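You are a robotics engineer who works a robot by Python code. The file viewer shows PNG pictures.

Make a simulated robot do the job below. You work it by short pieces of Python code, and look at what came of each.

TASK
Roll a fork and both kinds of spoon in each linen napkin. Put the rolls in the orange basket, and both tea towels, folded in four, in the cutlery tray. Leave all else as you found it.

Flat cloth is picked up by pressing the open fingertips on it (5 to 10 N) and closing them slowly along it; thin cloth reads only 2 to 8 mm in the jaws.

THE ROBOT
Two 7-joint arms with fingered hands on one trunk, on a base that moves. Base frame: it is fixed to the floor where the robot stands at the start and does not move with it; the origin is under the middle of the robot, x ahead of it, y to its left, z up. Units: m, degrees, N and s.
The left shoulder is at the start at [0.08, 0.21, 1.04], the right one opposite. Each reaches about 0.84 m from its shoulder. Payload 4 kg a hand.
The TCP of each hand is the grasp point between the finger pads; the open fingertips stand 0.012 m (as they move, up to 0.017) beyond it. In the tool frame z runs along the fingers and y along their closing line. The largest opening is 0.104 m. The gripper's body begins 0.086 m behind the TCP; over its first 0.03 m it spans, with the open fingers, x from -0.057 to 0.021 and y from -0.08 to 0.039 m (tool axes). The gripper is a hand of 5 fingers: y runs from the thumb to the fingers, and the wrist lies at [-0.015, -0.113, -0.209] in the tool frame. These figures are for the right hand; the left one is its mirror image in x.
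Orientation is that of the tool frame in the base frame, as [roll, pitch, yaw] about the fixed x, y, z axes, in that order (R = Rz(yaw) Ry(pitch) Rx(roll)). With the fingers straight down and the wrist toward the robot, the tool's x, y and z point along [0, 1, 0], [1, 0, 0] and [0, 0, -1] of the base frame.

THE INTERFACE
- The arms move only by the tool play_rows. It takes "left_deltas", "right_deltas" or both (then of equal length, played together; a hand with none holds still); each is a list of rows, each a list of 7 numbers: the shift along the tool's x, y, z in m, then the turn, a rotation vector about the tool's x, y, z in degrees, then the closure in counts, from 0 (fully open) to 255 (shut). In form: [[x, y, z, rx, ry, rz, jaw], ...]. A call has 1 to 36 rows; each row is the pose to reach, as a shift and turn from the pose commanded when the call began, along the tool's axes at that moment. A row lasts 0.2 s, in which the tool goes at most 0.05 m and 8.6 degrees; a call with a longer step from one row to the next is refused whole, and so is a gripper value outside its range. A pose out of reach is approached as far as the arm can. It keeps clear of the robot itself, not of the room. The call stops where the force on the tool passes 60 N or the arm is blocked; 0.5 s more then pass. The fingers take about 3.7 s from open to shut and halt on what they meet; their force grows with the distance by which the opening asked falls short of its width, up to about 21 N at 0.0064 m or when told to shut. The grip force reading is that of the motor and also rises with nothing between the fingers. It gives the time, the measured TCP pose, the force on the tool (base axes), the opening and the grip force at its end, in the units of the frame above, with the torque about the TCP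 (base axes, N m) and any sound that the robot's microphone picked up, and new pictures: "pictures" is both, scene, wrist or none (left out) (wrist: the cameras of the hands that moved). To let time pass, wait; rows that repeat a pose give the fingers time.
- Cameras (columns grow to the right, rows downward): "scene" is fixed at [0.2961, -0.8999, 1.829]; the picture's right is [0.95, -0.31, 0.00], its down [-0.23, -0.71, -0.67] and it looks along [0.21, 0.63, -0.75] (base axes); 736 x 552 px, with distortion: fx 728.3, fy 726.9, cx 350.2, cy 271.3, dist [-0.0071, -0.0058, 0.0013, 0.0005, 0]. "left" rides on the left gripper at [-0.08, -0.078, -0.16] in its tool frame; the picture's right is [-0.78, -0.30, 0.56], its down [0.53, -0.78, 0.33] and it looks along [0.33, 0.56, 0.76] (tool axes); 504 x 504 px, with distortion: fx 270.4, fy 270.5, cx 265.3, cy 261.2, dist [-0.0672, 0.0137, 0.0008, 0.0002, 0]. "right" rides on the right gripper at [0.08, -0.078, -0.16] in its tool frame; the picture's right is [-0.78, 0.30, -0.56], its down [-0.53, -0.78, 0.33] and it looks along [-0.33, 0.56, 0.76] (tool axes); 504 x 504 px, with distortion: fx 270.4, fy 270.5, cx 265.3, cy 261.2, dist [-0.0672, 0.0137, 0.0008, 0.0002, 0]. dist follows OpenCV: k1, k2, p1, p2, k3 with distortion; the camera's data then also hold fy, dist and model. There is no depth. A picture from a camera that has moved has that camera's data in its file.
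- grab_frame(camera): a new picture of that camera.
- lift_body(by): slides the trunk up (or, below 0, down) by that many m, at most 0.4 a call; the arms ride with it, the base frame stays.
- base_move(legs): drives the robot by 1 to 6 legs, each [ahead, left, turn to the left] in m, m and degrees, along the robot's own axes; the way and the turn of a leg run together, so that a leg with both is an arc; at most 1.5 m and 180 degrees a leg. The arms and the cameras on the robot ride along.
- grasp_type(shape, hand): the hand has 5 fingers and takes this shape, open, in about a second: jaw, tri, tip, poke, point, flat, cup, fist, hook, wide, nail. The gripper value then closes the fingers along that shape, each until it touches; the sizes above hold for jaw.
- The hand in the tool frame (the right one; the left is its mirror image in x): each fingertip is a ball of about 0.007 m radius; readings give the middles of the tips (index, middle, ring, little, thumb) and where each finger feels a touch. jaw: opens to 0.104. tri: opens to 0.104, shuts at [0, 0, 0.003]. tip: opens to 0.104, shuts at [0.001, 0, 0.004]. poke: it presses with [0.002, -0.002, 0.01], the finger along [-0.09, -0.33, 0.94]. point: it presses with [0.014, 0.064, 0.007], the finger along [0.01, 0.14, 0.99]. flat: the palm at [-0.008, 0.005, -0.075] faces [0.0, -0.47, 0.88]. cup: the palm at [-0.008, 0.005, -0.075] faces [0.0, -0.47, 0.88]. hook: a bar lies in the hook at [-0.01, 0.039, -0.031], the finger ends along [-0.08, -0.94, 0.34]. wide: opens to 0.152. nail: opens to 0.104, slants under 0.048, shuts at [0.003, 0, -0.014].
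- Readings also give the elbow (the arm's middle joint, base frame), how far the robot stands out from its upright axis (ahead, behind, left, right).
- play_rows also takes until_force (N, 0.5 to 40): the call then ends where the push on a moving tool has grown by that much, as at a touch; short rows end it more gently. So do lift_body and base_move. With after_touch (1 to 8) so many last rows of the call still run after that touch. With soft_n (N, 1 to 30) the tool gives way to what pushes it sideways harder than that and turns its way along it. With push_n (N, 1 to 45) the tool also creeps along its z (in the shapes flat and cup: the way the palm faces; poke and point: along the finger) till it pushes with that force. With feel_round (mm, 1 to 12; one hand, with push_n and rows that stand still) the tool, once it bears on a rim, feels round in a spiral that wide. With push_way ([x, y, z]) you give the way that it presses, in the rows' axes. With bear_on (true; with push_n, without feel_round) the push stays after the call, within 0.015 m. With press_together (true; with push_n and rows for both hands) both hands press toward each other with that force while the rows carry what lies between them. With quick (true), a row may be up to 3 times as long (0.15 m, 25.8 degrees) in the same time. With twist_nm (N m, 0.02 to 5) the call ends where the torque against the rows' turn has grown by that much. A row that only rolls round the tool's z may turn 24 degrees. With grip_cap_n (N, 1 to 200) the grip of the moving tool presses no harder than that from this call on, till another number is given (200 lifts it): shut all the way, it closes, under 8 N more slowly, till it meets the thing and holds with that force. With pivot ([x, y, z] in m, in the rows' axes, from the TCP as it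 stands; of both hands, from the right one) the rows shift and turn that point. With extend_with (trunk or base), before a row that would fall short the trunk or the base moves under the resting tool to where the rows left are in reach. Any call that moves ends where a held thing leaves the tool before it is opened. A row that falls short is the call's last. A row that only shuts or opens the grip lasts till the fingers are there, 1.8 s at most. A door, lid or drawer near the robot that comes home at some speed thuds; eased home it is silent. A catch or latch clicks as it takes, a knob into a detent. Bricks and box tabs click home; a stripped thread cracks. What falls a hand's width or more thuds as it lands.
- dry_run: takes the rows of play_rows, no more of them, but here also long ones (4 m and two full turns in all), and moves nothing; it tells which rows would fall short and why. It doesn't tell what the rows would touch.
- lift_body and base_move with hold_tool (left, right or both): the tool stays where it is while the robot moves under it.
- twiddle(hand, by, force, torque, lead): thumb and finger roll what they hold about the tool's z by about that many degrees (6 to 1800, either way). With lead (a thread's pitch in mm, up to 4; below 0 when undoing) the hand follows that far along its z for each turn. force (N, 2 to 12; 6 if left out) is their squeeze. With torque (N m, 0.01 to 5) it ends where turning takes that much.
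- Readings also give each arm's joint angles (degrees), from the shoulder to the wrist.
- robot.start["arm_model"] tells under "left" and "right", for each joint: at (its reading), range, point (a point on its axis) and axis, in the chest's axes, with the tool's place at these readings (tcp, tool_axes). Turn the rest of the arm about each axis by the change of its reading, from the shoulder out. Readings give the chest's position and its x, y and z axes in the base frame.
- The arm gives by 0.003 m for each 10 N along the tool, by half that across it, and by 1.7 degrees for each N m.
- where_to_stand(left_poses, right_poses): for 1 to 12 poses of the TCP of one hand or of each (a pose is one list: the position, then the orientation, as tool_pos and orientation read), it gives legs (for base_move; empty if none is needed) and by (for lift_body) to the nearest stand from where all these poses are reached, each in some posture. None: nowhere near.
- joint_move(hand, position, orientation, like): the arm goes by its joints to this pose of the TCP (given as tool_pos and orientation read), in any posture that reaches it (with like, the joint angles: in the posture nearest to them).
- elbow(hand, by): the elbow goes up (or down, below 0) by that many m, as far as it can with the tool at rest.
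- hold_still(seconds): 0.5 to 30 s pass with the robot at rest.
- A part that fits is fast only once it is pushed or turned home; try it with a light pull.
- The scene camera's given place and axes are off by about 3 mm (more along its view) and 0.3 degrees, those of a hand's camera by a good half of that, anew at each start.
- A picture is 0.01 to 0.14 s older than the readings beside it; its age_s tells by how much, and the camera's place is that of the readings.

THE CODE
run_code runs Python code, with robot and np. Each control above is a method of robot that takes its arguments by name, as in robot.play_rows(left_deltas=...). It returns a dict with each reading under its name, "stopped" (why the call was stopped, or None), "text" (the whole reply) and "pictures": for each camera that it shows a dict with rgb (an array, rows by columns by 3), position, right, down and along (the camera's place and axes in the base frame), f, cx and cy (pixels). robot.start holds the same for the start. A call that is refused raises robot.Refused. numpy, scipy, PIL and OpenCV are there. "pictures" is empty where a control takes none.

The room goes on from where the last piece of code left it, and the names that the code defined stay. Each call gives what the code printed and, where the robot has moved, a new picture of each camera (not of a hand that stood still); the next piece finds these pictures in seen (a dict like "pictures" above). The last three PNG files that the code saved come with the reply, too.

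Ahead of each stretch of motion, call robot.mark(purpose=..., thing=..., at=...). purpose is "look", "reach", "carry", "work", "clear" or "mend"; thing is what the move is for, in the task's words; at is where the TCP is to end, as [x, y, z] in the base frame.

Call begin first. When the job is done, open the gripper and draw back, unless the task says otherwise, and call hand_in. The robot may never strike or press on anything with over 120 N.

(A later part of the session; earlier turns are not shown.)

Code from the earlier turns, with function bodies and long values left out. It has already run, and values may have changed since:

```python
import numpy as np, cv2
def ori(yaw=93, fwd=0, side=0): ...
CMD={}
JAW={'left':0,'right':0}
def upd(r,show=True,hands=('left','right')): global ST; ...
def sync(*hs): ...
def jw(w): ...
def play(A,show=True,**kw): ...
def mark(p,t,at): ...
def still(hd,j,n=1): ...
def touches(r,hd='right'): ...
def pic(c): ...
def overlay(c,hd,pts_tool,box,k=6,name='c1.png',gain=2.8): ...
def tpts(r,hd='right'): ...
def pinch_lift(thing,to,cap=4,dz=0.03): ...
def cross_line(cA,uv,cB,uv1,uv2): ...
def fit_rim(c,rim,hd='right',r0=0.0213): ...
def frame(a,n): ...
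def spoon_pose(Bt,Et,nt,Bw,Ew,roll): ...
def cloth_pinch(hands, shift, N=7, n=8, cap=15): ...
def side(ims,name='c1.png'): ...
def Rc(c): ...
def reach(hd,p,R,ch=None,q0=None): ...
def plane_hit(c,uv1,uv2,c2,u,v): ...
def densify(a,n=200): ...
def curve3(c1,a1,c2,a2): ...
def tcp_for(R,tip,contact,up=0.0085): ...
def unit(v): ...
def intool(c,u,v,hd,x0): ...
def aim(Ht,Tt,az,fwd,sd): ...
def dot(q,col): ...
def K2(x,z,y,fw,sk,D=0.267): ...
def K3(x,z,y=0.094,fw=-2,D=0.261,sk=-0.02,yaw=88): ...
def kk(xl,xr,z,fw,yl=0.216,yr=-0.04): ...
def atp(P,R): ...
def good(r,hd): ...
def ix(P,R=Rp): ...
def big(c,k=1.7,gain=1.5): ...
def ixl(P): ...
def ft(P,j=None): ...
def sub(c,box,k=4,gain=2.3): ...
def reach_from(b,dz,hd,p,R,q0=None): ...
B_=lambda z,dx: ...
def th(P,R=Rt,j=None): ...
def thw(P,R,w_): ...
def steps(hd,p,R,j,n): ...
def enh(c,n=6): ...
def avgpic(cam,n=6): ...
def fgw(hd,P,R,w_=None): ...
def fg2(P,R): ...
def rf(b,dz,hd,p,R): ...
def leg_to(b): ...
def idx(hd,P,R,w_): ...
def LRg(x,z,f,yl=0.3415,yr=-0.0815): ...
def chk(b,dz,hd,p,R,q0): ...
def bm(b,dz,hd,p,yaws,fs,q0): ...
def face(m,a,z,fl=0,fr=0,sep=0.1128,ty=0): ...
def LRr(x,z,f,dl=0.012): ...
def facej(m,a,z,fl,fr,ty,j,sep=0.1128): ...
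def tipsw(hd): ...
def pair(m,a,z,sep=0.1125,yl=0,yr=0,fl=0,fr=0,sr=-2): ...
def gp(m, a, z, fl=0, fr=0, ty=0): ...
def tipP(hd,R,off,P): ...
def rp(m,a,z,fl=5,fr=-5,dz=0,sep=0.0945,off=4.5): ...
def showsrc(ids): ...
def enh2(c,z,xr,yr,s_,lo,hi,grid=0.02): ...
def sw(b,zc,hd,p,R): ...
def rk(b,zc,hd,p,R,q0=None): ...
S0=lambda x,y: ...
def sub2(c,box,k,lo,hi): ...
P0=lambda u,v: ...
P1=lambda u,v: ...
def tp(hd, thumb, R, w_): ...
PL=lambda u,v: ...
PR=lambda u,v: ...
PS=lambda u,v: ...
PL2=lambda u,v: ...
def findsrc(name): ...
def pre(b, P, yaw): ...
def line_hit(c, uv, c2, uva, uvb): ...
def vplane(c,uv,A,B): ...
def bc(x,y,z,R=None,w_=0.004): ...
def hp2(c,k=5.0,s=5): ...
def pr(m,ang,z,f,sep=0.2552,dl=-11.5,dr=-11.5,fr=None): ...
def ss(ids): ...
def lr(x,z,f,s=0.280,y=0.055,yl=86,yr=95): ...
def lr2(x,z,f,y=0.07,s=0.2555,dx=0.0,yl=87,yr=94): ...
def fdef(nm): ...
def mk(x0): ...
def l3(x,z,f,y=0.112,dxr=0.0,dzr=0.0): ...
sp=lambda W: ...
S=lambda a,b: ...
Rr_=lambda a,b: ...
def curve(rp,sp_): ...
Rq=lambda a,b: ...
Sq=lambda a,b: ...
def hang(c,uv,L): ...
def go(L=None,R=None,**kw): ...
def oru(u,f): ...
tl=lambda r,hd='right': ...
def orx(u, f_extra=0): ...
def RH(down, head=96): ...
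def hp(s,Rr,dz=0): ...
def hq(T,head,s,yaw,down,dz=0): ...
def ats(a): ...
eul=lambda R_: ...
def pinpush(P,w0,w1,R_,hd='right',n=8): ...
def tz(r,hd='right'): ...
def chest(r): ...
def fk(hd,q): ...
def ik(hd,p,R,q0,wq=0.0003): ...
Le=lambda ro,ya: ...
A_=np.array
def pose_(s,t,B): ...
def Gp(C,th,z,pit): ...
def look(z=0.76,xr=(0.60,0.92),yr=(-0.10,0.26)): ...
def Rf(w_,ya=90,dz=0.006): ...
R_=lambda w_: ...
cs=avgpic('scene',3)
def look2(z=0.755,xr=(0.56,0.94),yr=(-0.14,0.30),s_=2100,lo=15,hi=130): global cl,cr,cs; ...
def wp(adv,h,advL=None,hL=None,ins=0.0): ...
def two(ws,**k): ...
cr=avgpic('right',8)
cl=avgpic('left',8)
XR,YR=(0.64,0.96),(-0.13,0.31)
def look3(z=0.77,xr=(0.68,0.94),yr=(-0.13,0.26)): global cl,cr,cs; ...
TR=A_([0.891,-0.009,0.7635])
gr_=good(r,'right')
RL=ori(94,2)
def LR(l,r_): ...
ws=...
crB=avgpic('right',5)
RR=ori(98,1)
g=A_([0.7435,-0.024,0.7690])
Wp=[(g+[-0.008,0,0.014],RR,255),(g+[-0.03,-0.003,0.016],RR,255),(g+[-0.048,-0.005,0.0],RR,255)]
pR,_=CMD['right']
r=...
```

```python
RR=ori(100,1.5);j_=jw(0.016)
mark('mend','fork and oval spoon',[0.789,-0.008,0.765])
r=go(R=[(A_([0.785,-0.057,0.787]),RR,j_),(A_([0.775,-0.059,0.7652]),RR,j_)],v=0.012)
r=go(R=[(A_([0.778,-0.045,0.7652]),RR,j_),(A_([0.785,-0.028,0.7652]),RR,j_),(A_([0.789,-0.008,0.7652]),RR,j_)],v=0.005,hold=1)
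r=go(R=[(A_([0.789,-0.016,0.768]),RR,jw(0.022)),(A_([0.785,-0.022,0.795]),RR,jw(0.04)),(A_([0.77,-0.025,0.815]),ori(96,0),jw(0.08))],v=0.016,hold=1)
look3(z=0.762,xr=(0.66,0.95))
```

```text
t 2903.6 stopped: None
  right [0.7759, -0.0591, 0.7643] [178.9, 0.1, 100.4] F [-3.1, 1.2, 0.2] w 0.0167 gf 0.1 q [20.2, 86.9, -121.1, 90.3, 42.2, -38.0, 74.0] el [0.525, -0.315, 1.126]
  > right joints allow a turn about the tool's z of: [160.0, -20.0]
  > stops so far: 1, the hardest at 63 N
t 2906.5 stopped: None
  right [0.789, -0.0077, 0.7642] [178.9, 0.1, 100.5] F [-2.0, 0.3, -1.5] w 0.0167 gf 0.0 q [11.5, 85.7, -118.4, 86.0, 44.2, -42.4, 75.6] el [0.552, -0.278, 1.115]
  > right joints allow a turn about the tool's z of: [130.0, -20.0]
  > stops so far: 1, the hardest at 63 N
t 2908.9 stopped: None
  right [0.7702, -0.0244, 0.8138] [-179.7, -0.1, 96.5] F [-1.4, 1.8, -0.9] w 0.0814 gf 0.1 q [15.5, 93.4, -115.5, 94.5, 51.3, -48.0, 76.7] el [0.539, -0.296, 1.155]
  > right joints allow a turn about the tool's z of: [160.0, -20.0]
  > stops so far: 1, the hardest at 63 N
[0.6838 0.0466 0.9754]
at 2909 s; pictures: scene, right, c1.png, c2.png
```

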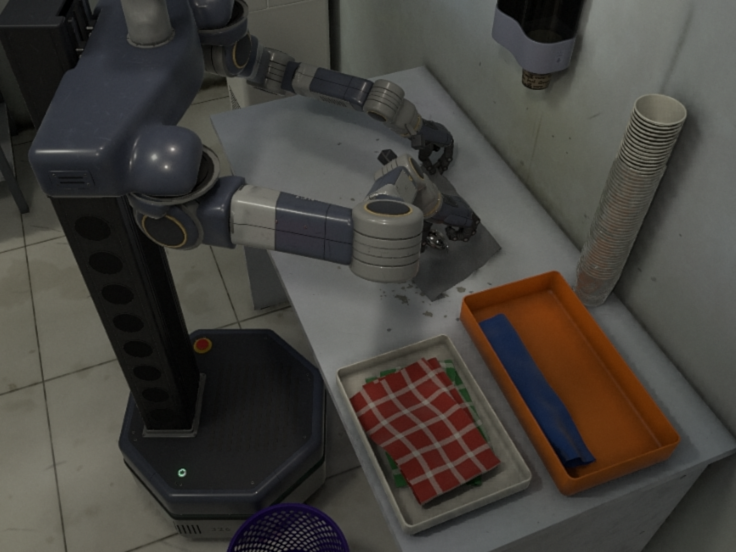

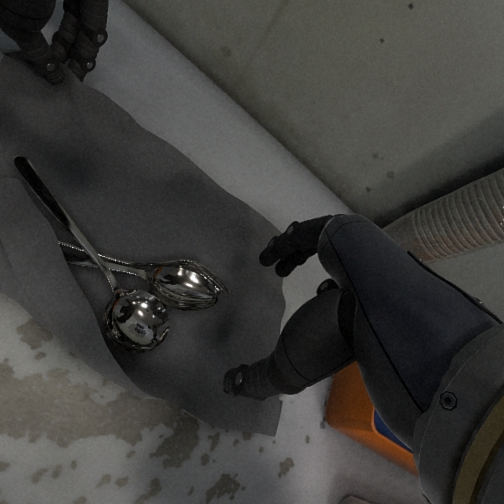

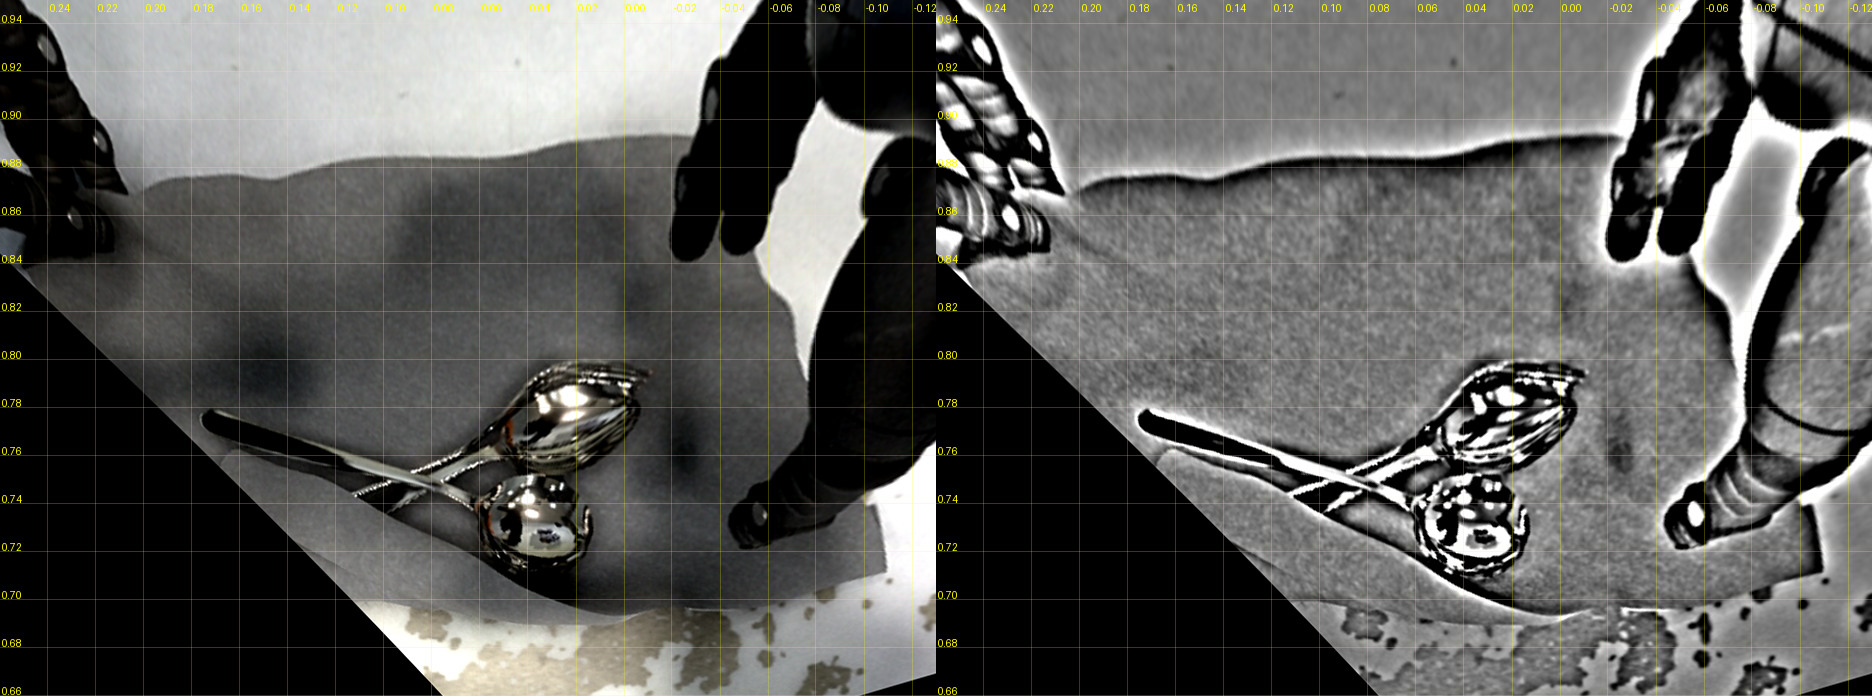

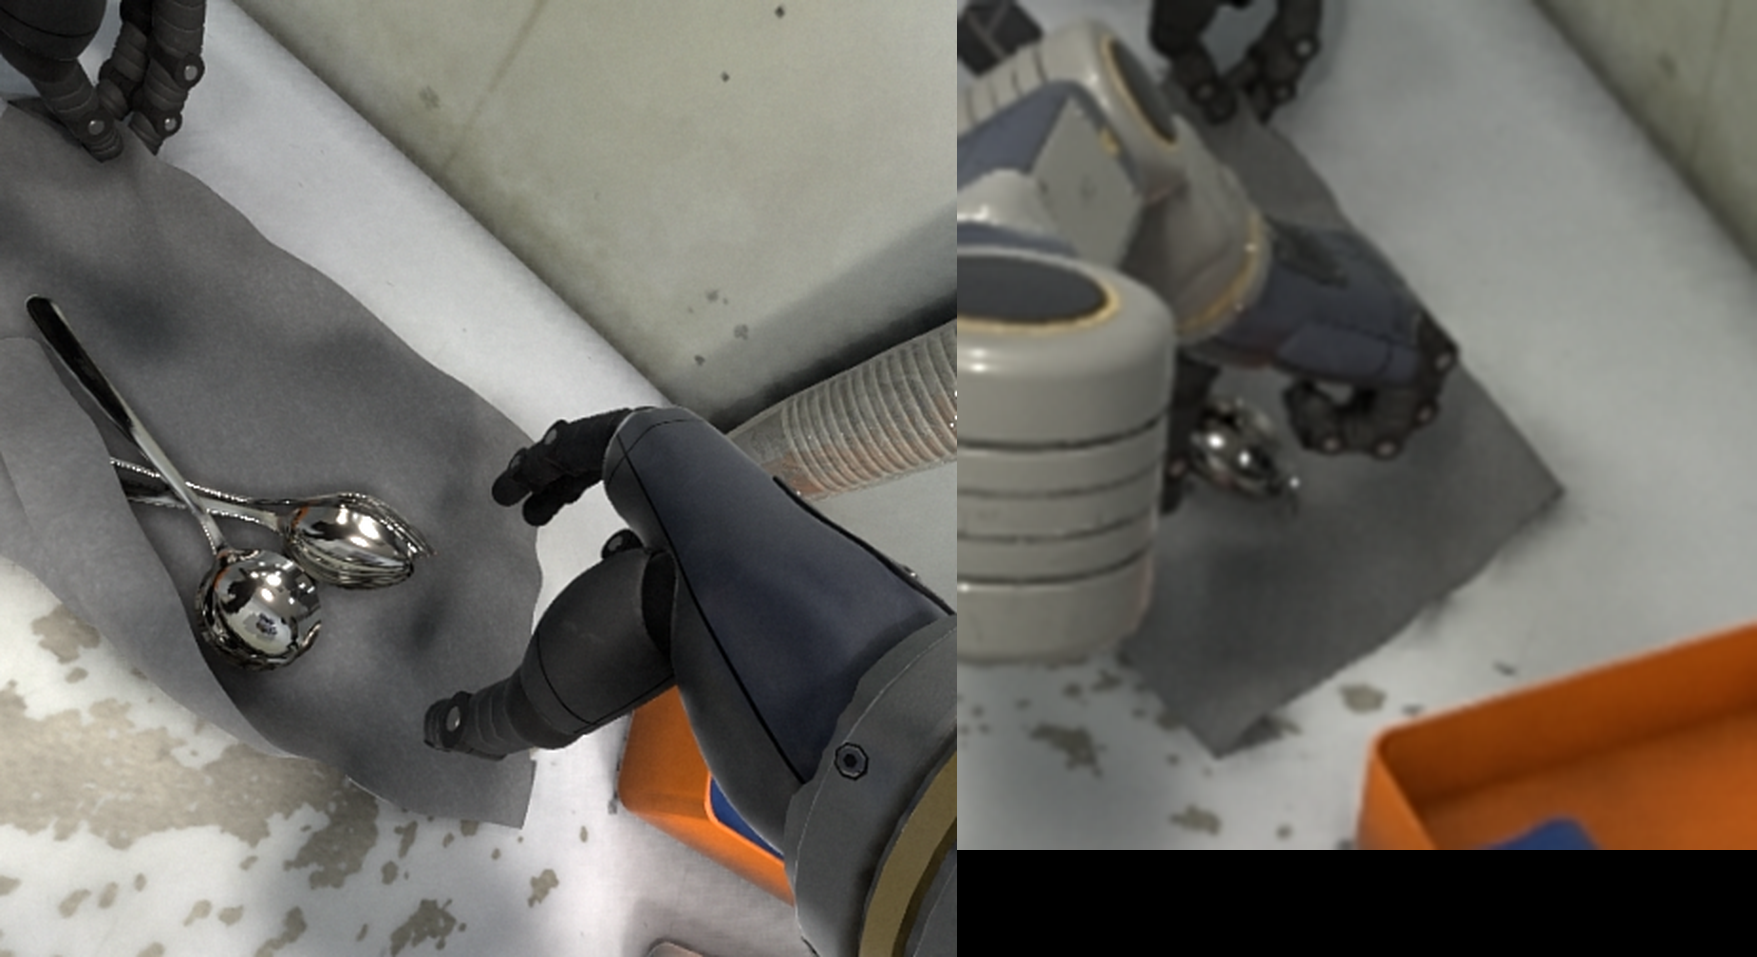

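```python
def TF(T,F):
    T=A_(T,float);F=A_(F,float);d=F-T;L=np.linalg.norm(d);ya=np.degrees(np.arctan2(d[1],d[0]))+90
    f=np.degrees(np.arcsin((d[2]+0.001)/L));w_=L-0.014
    return thw(T,ori(ya,f),w_)
T0=A_([0.712,0.035,0.773]);F0=A_([0.807,0.022,0.7635])
mark('mend','round spoon',[0.772,0.024,0.77])
r=go(R=[TF(T0+[0,-0.008,0.028],F0+[0,-0.008,0.03]),TF(T0+[0,0,0.008],F0+[0,0,0.008]),TF(T0,F0)],v=0.012);print(r['right_fingertips'])
Ts=[(0.713,0.035,0.7695),(0.716,0.0345,0.7675),(0.721,0.0335,0.7672),(0.726,0.0325,0.7672),(0.731,0.0315,0.7675),(0.736,0.0305,0.768),(0.741,0.029,0.7685),(0.745,0.028,0.769)]
Fs=[(x,0.021,0.7635) for x in np.linspace(0.804,0.798,8)]
rows=[]
for T,F in zip(Ts,Fs):rows+=[TF(T,F)]
r=play({'right':[rows[0]]*2+[rows[1]]*2+rows[2:]+[rows[-1]]*3},grip_cap_n=5.5);print(r['right_fingertips']);wv=r['right_grip_width']
crB=avgpic('right',3);csB=avgpic('scene',3)
p1,R1=CMD['right']
r=go(R=[(p1+[0,0,0.002],R1,jw(wv+0.012)),(p1+[0,-0.002,0.03],R1,jw(wv+0.016)),(A_([0.77,-0.025,0.815]),ori(96,0),jw(0.06))],v=0.014,hold=1)
look3(z=0.764,xr=(0.66,0.95))
side([big(crB,1.8,1.9),sub2(csB,(380,170,520,310),6,0,170)],'c3.png')
```

```text
t 2911.2 stopped: None
  right [0.7597, 0.0289, 0.7708] [-174.8, 0.2, 82.5] F [-3.0, 1.8, -1.0] w 0.0836 gf 0.1 q [1.5, 85.9, -114.6, 85.6, 51.9, -61.5, 91.4] el [0.576, -0.233, 1.116]
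  > right joints allow a turn about the tool's z of: [110.0, -40.0]
  > stops so far: 1, the hardest at 63 N
[[0.0086, 0.0475, 0.0036], [-0.0083, 0.0477, 0.0044], [-0.0253, -0.0071, -0.0548], [-0.0358, -0.0084, -0.0609], [0.0, -0.0492, 0.0033]]
t 2914.9 stopped: None
  right [0.7715, 0.0246, 0.7691] [-175.0, 0.0, 82.6] F [-2.7, 2.7, 1.4] w 0.0407 gf 0.0 q [1.4, 86.0, -115.2, 83.2, 52.7, -59.3, 89.8] el [0.577, -0.232, 1.117]
  > left_mean force: [-2.1, -0.41, 0.23]
  > right_mean force: [-3.04, 2.37, 0.53]
  > right_touch: [[0.0078, 0.0214, 0.0065], [-0.0075, 0.0227, 0.0057], -, -, [0.001, -0.0243, 0.006]]
  > right joints allow a turn about the tool's z of: [100.0, -40.0]
  > stops so far: 1, the hardest at 63 N
[[0.0096, 0.027, 0.0043], [-0.0089, 0.0281, 0.0047], [-0.0251, -0.0068, -0.0601], [-0.0376, -0.0082, -0.0659], [0.0007, -0.0289, 0.0031]]
t 2918.3 stopped: None
  right [0.7699, -0.0246, 0.8135] [-179.5, 0.2, 96.1] F [-2.1, 1.3, -1.0] w 0.0585 gf 0.1 q [15.6, 93.4, -114.7, 94.6, 51.7, -49.1, 76.4] el [0.539, -0.296, 1.152]
  > right joints allow a turn about the tool's z of: [160.0, -20.0]
  > stops so far: 1, the hardest at 63 N
[0.6842 0.0477 0.975 ]
at 2918 s; pictures: scene, right, c1.png, c2.png, c3.png
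```

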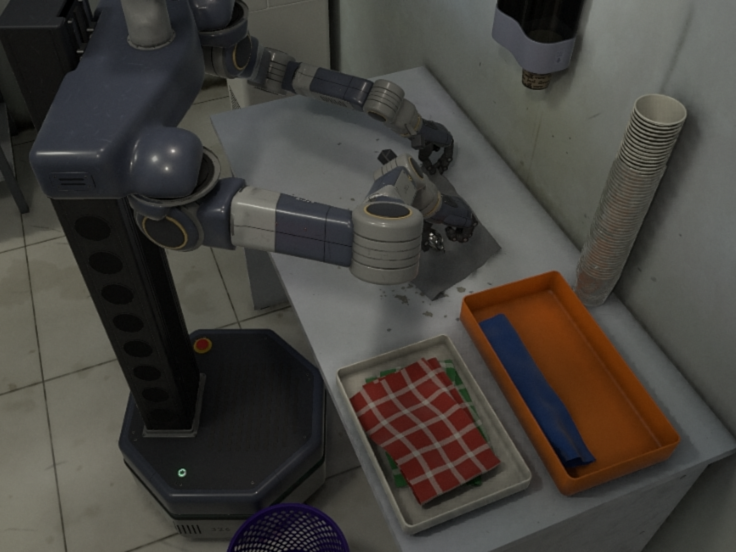

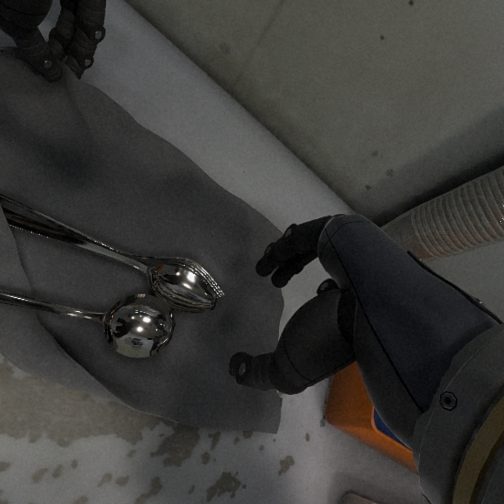

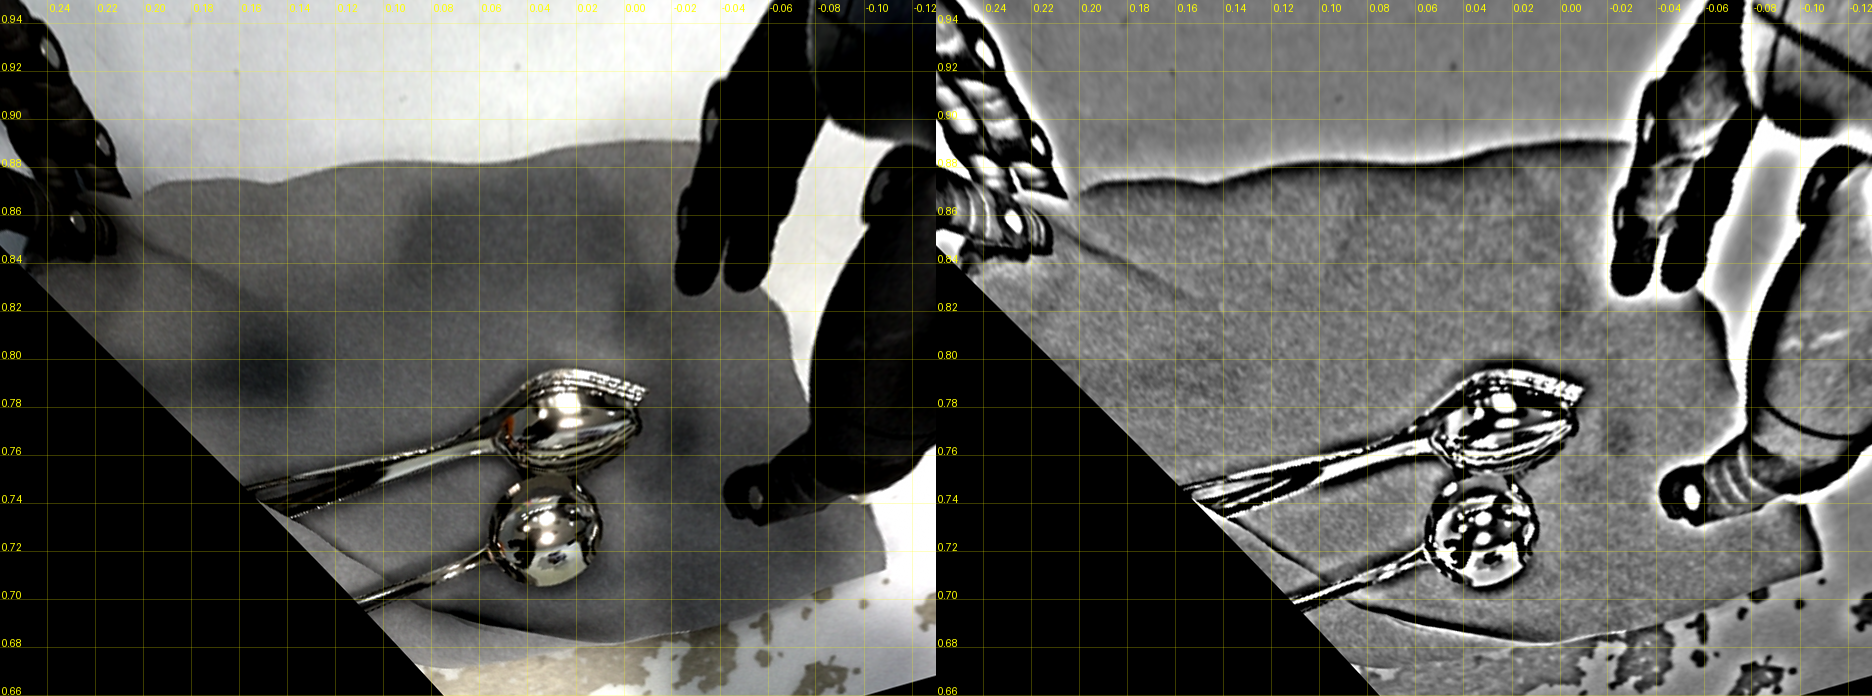

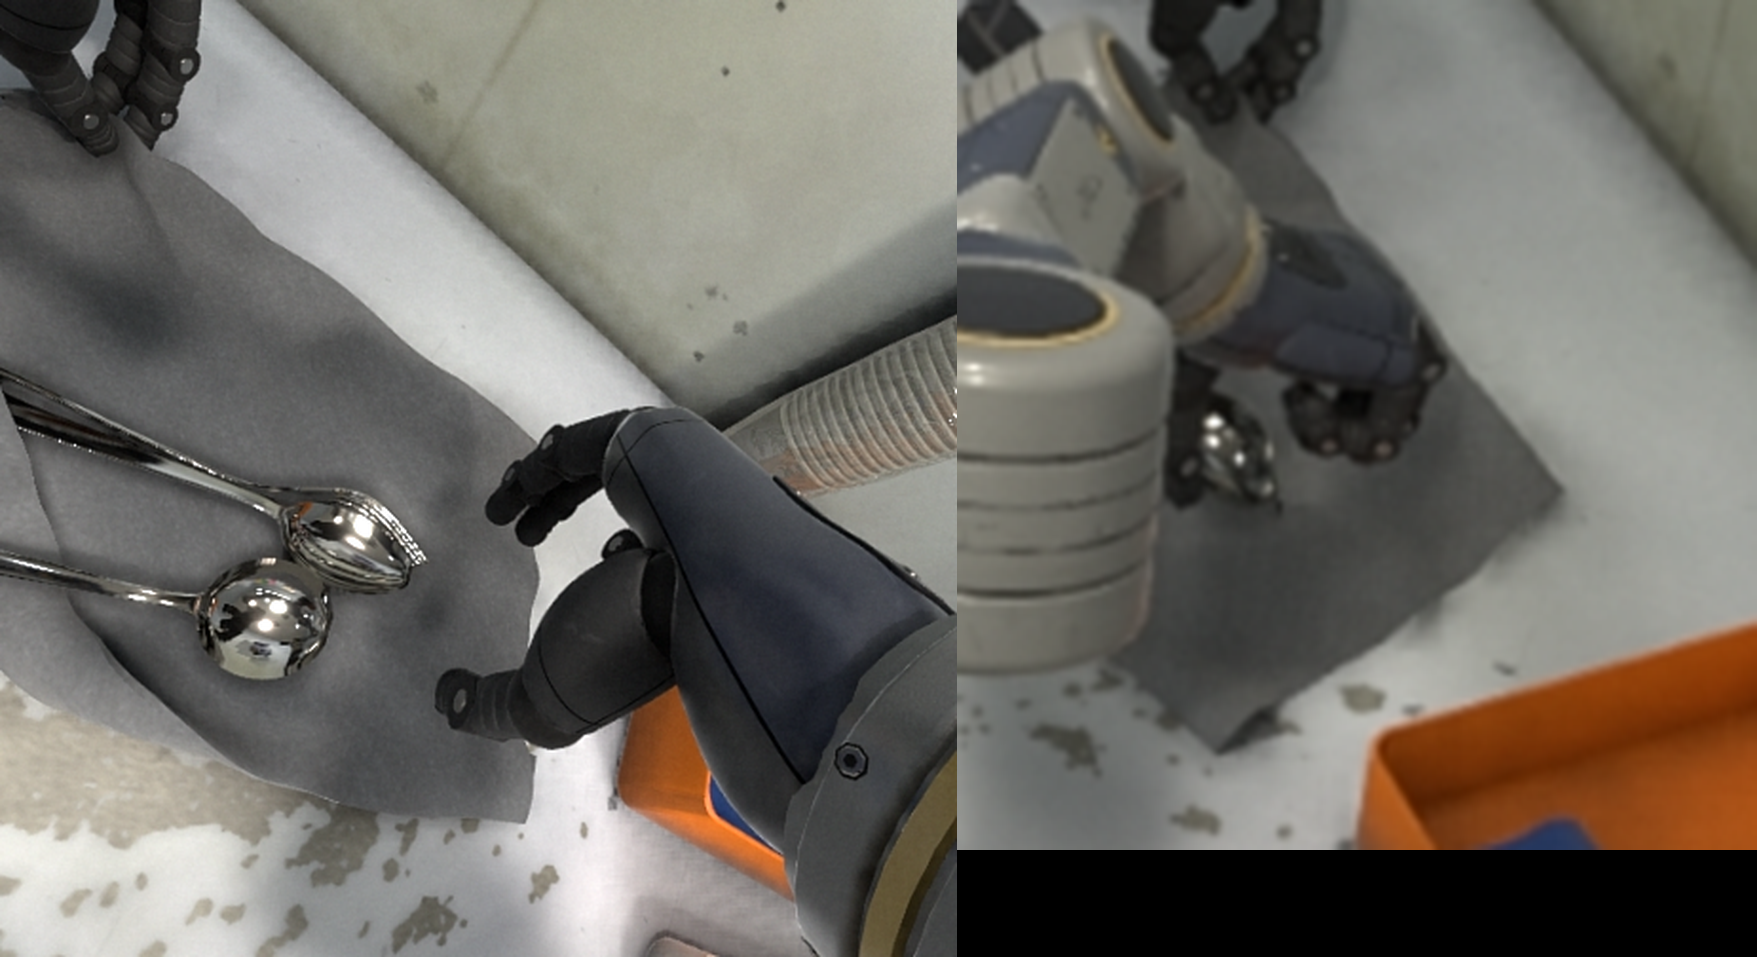

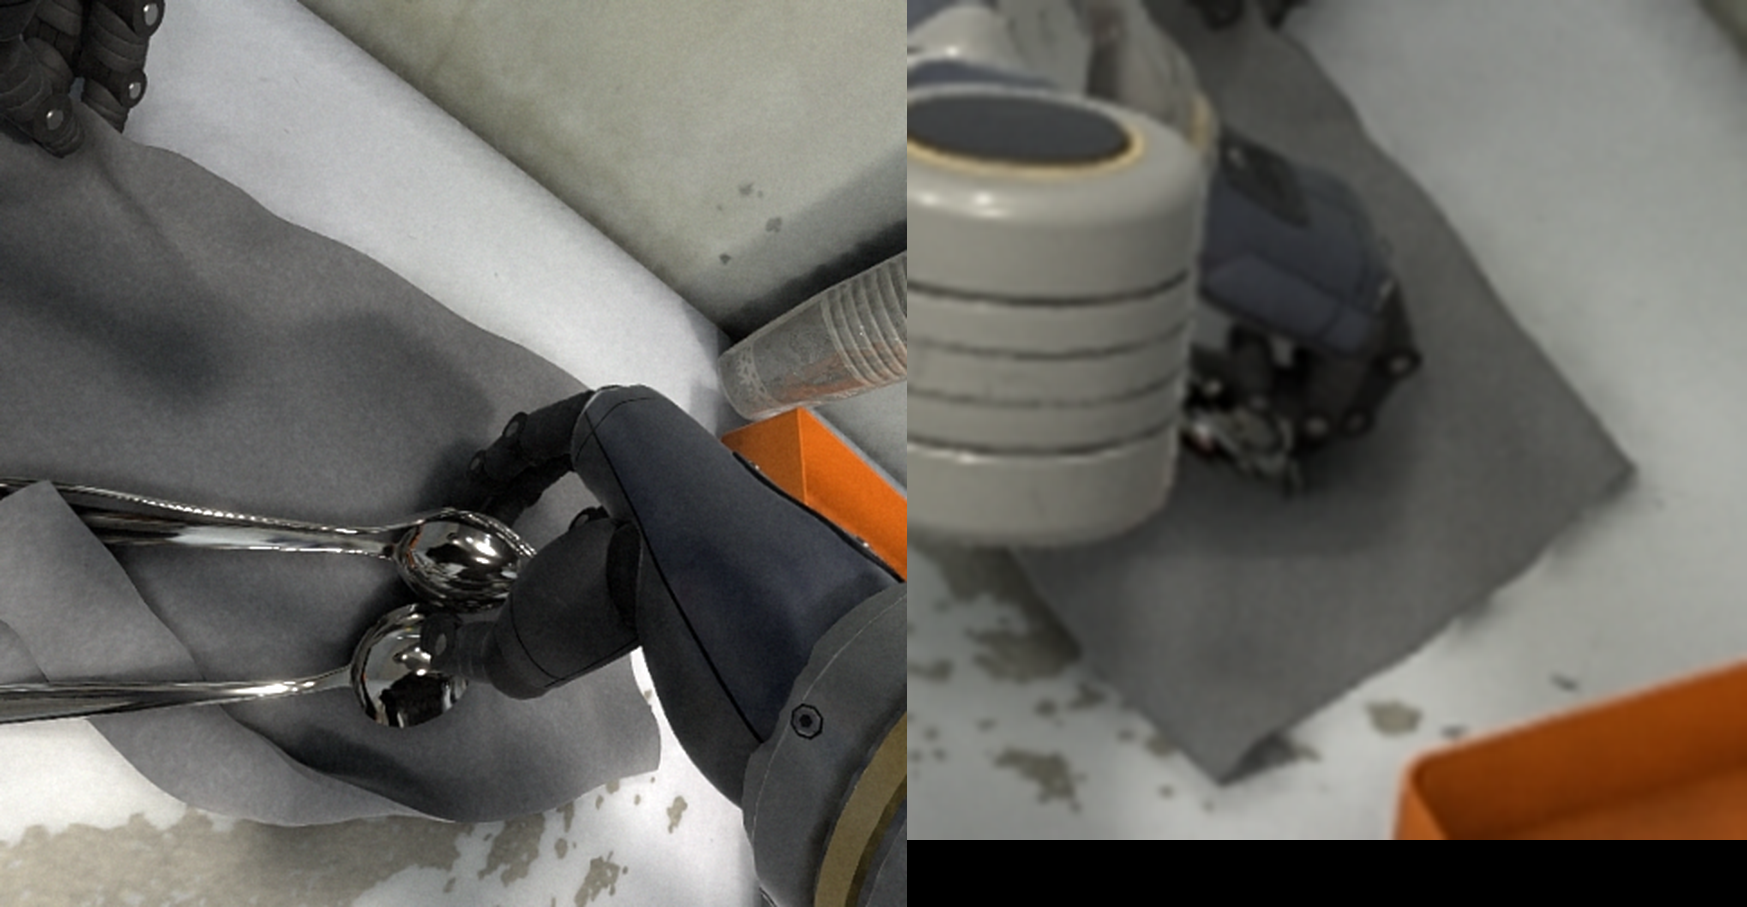

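```python
crA=cr
Rg=ori(110,24);g=A_([0.7155,0.072,0.775])
Wp=[(A_([0.735,0.03,0.825]),ori(104,14),jw(0.035)),(g+[0,0,0.03],Rg,jw(0.018))]
d_=go(R=Wp,v=0.02,dry=True)
mark('mend','round spoon',Wp[-1][0])
r=go(R=Wp,v=0.02,hold=1)
cr=avgpic('right',6);cs=avgpic('scene',3);cl=avgpic('left',3)
print(crB['position'],crA['position'],cr['position'],r['right_fingertips'])
xr,yr=(0.66,0.80),(-0.01,0.13)
try:
    side([enh2(c_,0.775,xr,yr,4500,10,140,grid=0.01) for c_ in(crB,crA,cr)],'c1.png')
    side([big(cr,1.9,1.9),enh2(cr,0.765,(0.62,0.92),(-0.10,0.26),2600,20,125)],'c2.png')
except Exception as e:print(e)
```

```text
8 rows; every row is in reach
right fingertips at the last pose, as now bent (base frame): [[0.745, 0.093, 0.815], [0.751, 0.077, 0.815], [0.696, 0.039, 0.853], [0.696, 0.027, 0.857], [0.683, 0.06, 0.786]]
t 2920.5 stopped: None
  right [0.7148, 0.0728, 0.8042] [156.2, -0.1, 110.4] F [-1.7, 0.1, -2.1] w 0.018 gf 0.1 q [14.8, 74.3, -120.9, 108.1, -5.3, -57.9, 99.9] el [0.536, -0.288, 1.058]
  > right joints allow a turn about the tool's z of: [90.0, -250.0]
  > stops so far: 1, the hardest at 63 N
[0.7176 0.1123 0.9363] [0.6842 0.0477 0.975 ] [0.5587 0.1005 0.9205] [[0.0074, 0.0146, 0.0041], [-0.0079, 0.0132, 0.0029], [-0.0245, -0.0063, -0.0577], [-0.036, -0.0073, -0.064], [0.0012, -0.0114, 0.0024]]
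at 2920 s; pictures: scene, right, c1.png, c2.png
```

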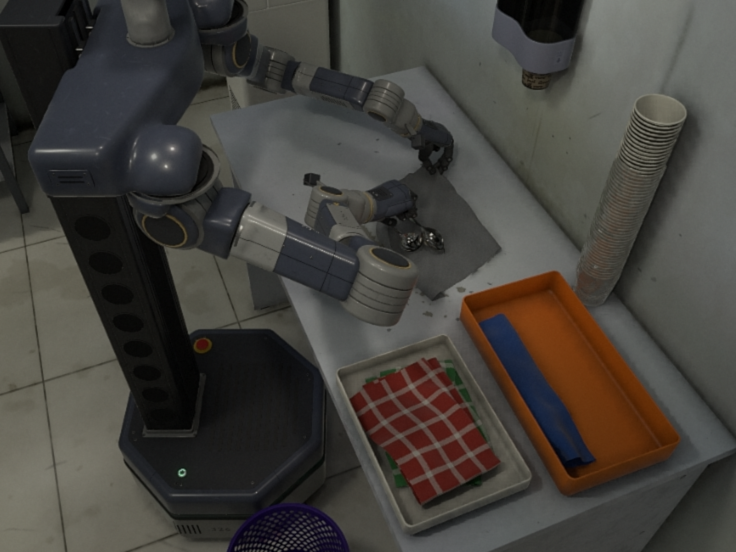

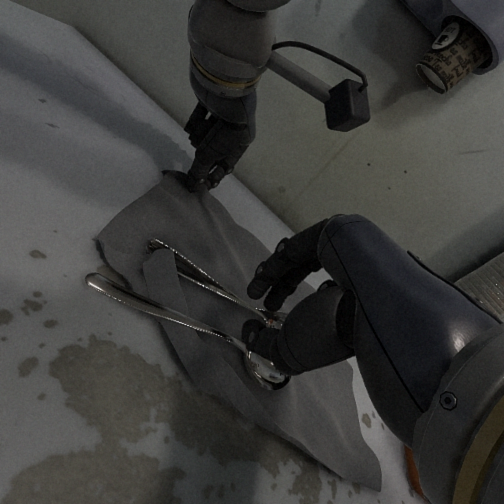

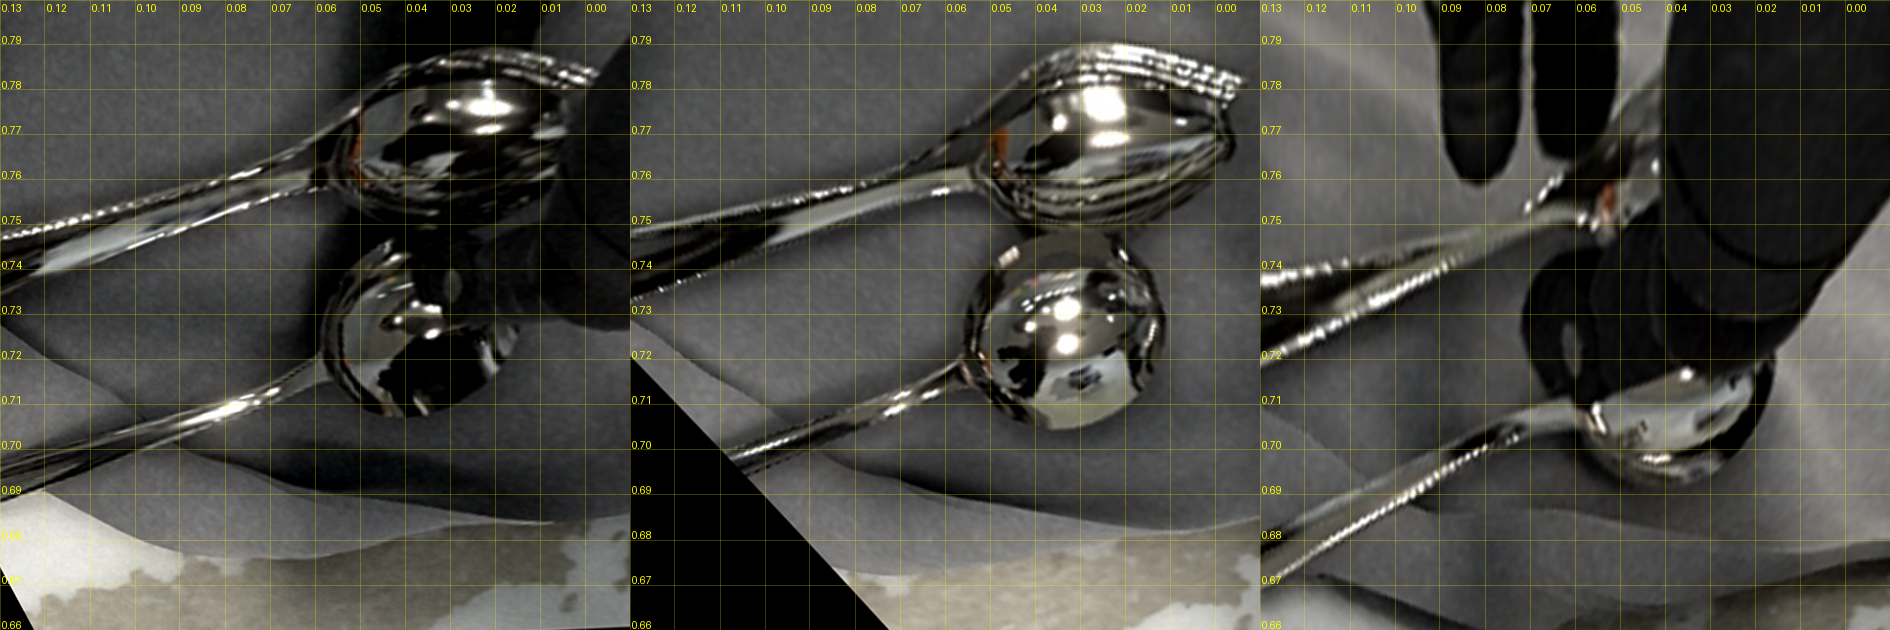

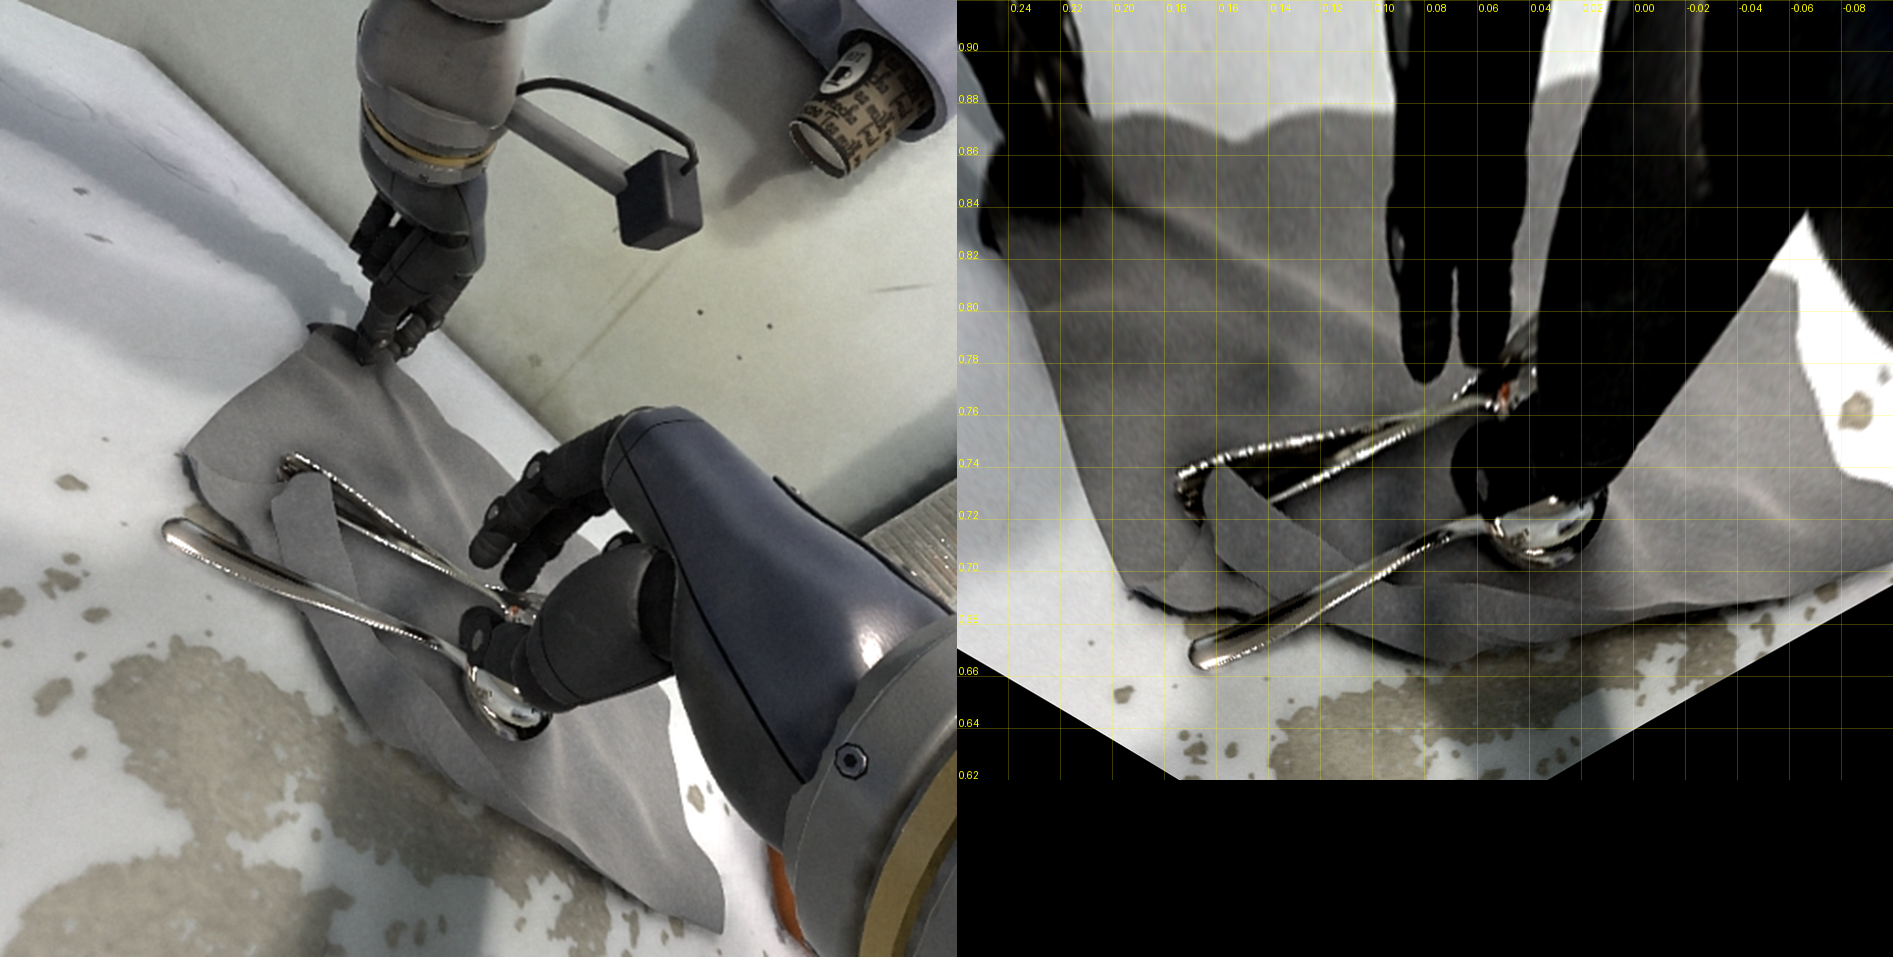

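```python
u=A_([np.cos(np.radians(112)),np.sin(np.radians(112)),0]);J=A_([0.7196,0.0564,0.766])
g=J+0.009*u;g[2]=0.7656;Rg=ori(111,1)
mark('mend','round spoon',g)
r=go(R=[(g+[0,0,0.045],Rg,jw(0.05))],v=0.02,show=False)
r=robot.grasp_type(shape='tip',hand='right');upd(r,False);JAW['right']=0;sync('right')
r=go(R=[(g+[0,0,0.04],Rg,jw(0.05)),(g+[0,0,0.024],Rg,jw(0.015))],n=15,hold=2)
crB=avgpic('right',3)
r=go(R=[(g+[0,0,0.010],Rg,jw(0.013)),(g,Rg,jw(0.013))],v=0.008,hold=1);print(r['right_fingertips'])
r=play(still('right',255,2),grip_cap_n=4.5);print(r['right_fingertips'])
gl=g+A_([0,0,0.028])-0.006*u
r=go(R=[(gl,Rg,255)],v=0.006,hold=2);print(r['right_fingertips'])
look3(z=0.78,xr=(0.62,0.91))
side([big(crB,1.8,1.9),big(cl,1.8,1.5)],'c3.png')
```

```text
t 2928.5 stopped: None
  right [0.7159, 0.0646, 0.7895] [179.2, 0.1, 111.3] F [-3.1, -0.1, -0.8] w 0.0152 gf 0.0 q [6.3, 90.3, -118.1, 99.4, 41.9, -47.3, 81.0] el [0.566, -0.255, 1.136]
  > left_mean force: [-0.4, 0.02, 0.48]
  > right_mean force: [-2.77, -0.08, -0.95]
  > right joints allow a turn about the tool's z of: [100.0, -30.0]
  > stops so far: 1, the hardest at 63 N
t 2930.0 stopped: None
  right [0.7157, 0.0643, 0.7653] [179.2, 0.0, 111.3] F [-1.1, 1.0, -0.5] w 0.0125 gf 0.1 q [5.7, 85.9, -120.3, 96.8, 36.9, -46.2, 82.8] el [0.568, -0.252, 1.119]
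  > right joints allow a turn about the tool's z of: [100.0, -30.0]
  > stops so far: 1, the hardest at 63 N
[[0.0006, 0.014, 0.0047], [-0.0089, -0.0043, -0.0474], [-0.0255, -0.006, -0.0548], [-0.0358, -0.0085, -0.0619], [0.0012, -0.0152, 0.0032]]
t 2931.5 stopped: None
  right [0.7157, 0.0643, 0.7653] [179.2, 0.1, 111.3] F [-1.3, 1.1, -0.8] w 0.0 gf 4.7 q [5.7, 85.9, -120.3, 96.8, 36.9, -46.2, 82.8] el [0.568, -0.252, 1.119]
  > left_mean force: [-0.79, -0.4, 0.03]
  > right_mean force: [-1.29, 1.03, -0.68]
  > right joints allow a turn about the tool's z of: [100.0, -30.0]
  > stops so far: 1, the hardest at 63 N
[[0.0022, 0.0043, 0.004], [-0.0092, -0.0039, -0.0539], [-0.0246, -0.0073, -0.0601], [-0.0361, -0.007, -0.067], [0.0001, -0.0065, 0.0029]]
t 2933.5 stopped: None
  right [0.7184, 0.0587, 0.7935] [179.1, 0.1, 111.3] F [-2.0, 0.7, -1.9] w 0.0 gf 4.4 q [7.4, 90.0, -118.0, 99.3, 42.0, -46.7, 79.9] el [0.563, -0.26, 1.139]
  > left_mean force: [-0.79, -0.38, 0.04]
  > right_mean force: [-1.9, 0.76, -2.14]
  > right joints allow a turn about the tool's z of: [110.0, -30.0]
  > stops so far: 1, the hardest at 63 N
[[0.0022, 0.0043, 0.004], [-0.0093, -0.0028, -0.056], [-0.0251, -0.0057, -0.0628], [-0.0368, -0.0076, -0.069], [0.0001, -0.0065, 0.0029]]
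[0.6136 0.1047 0.9533]
at 2934 s; pictures: scene, right, c1.png, c2.png, c3.png
```

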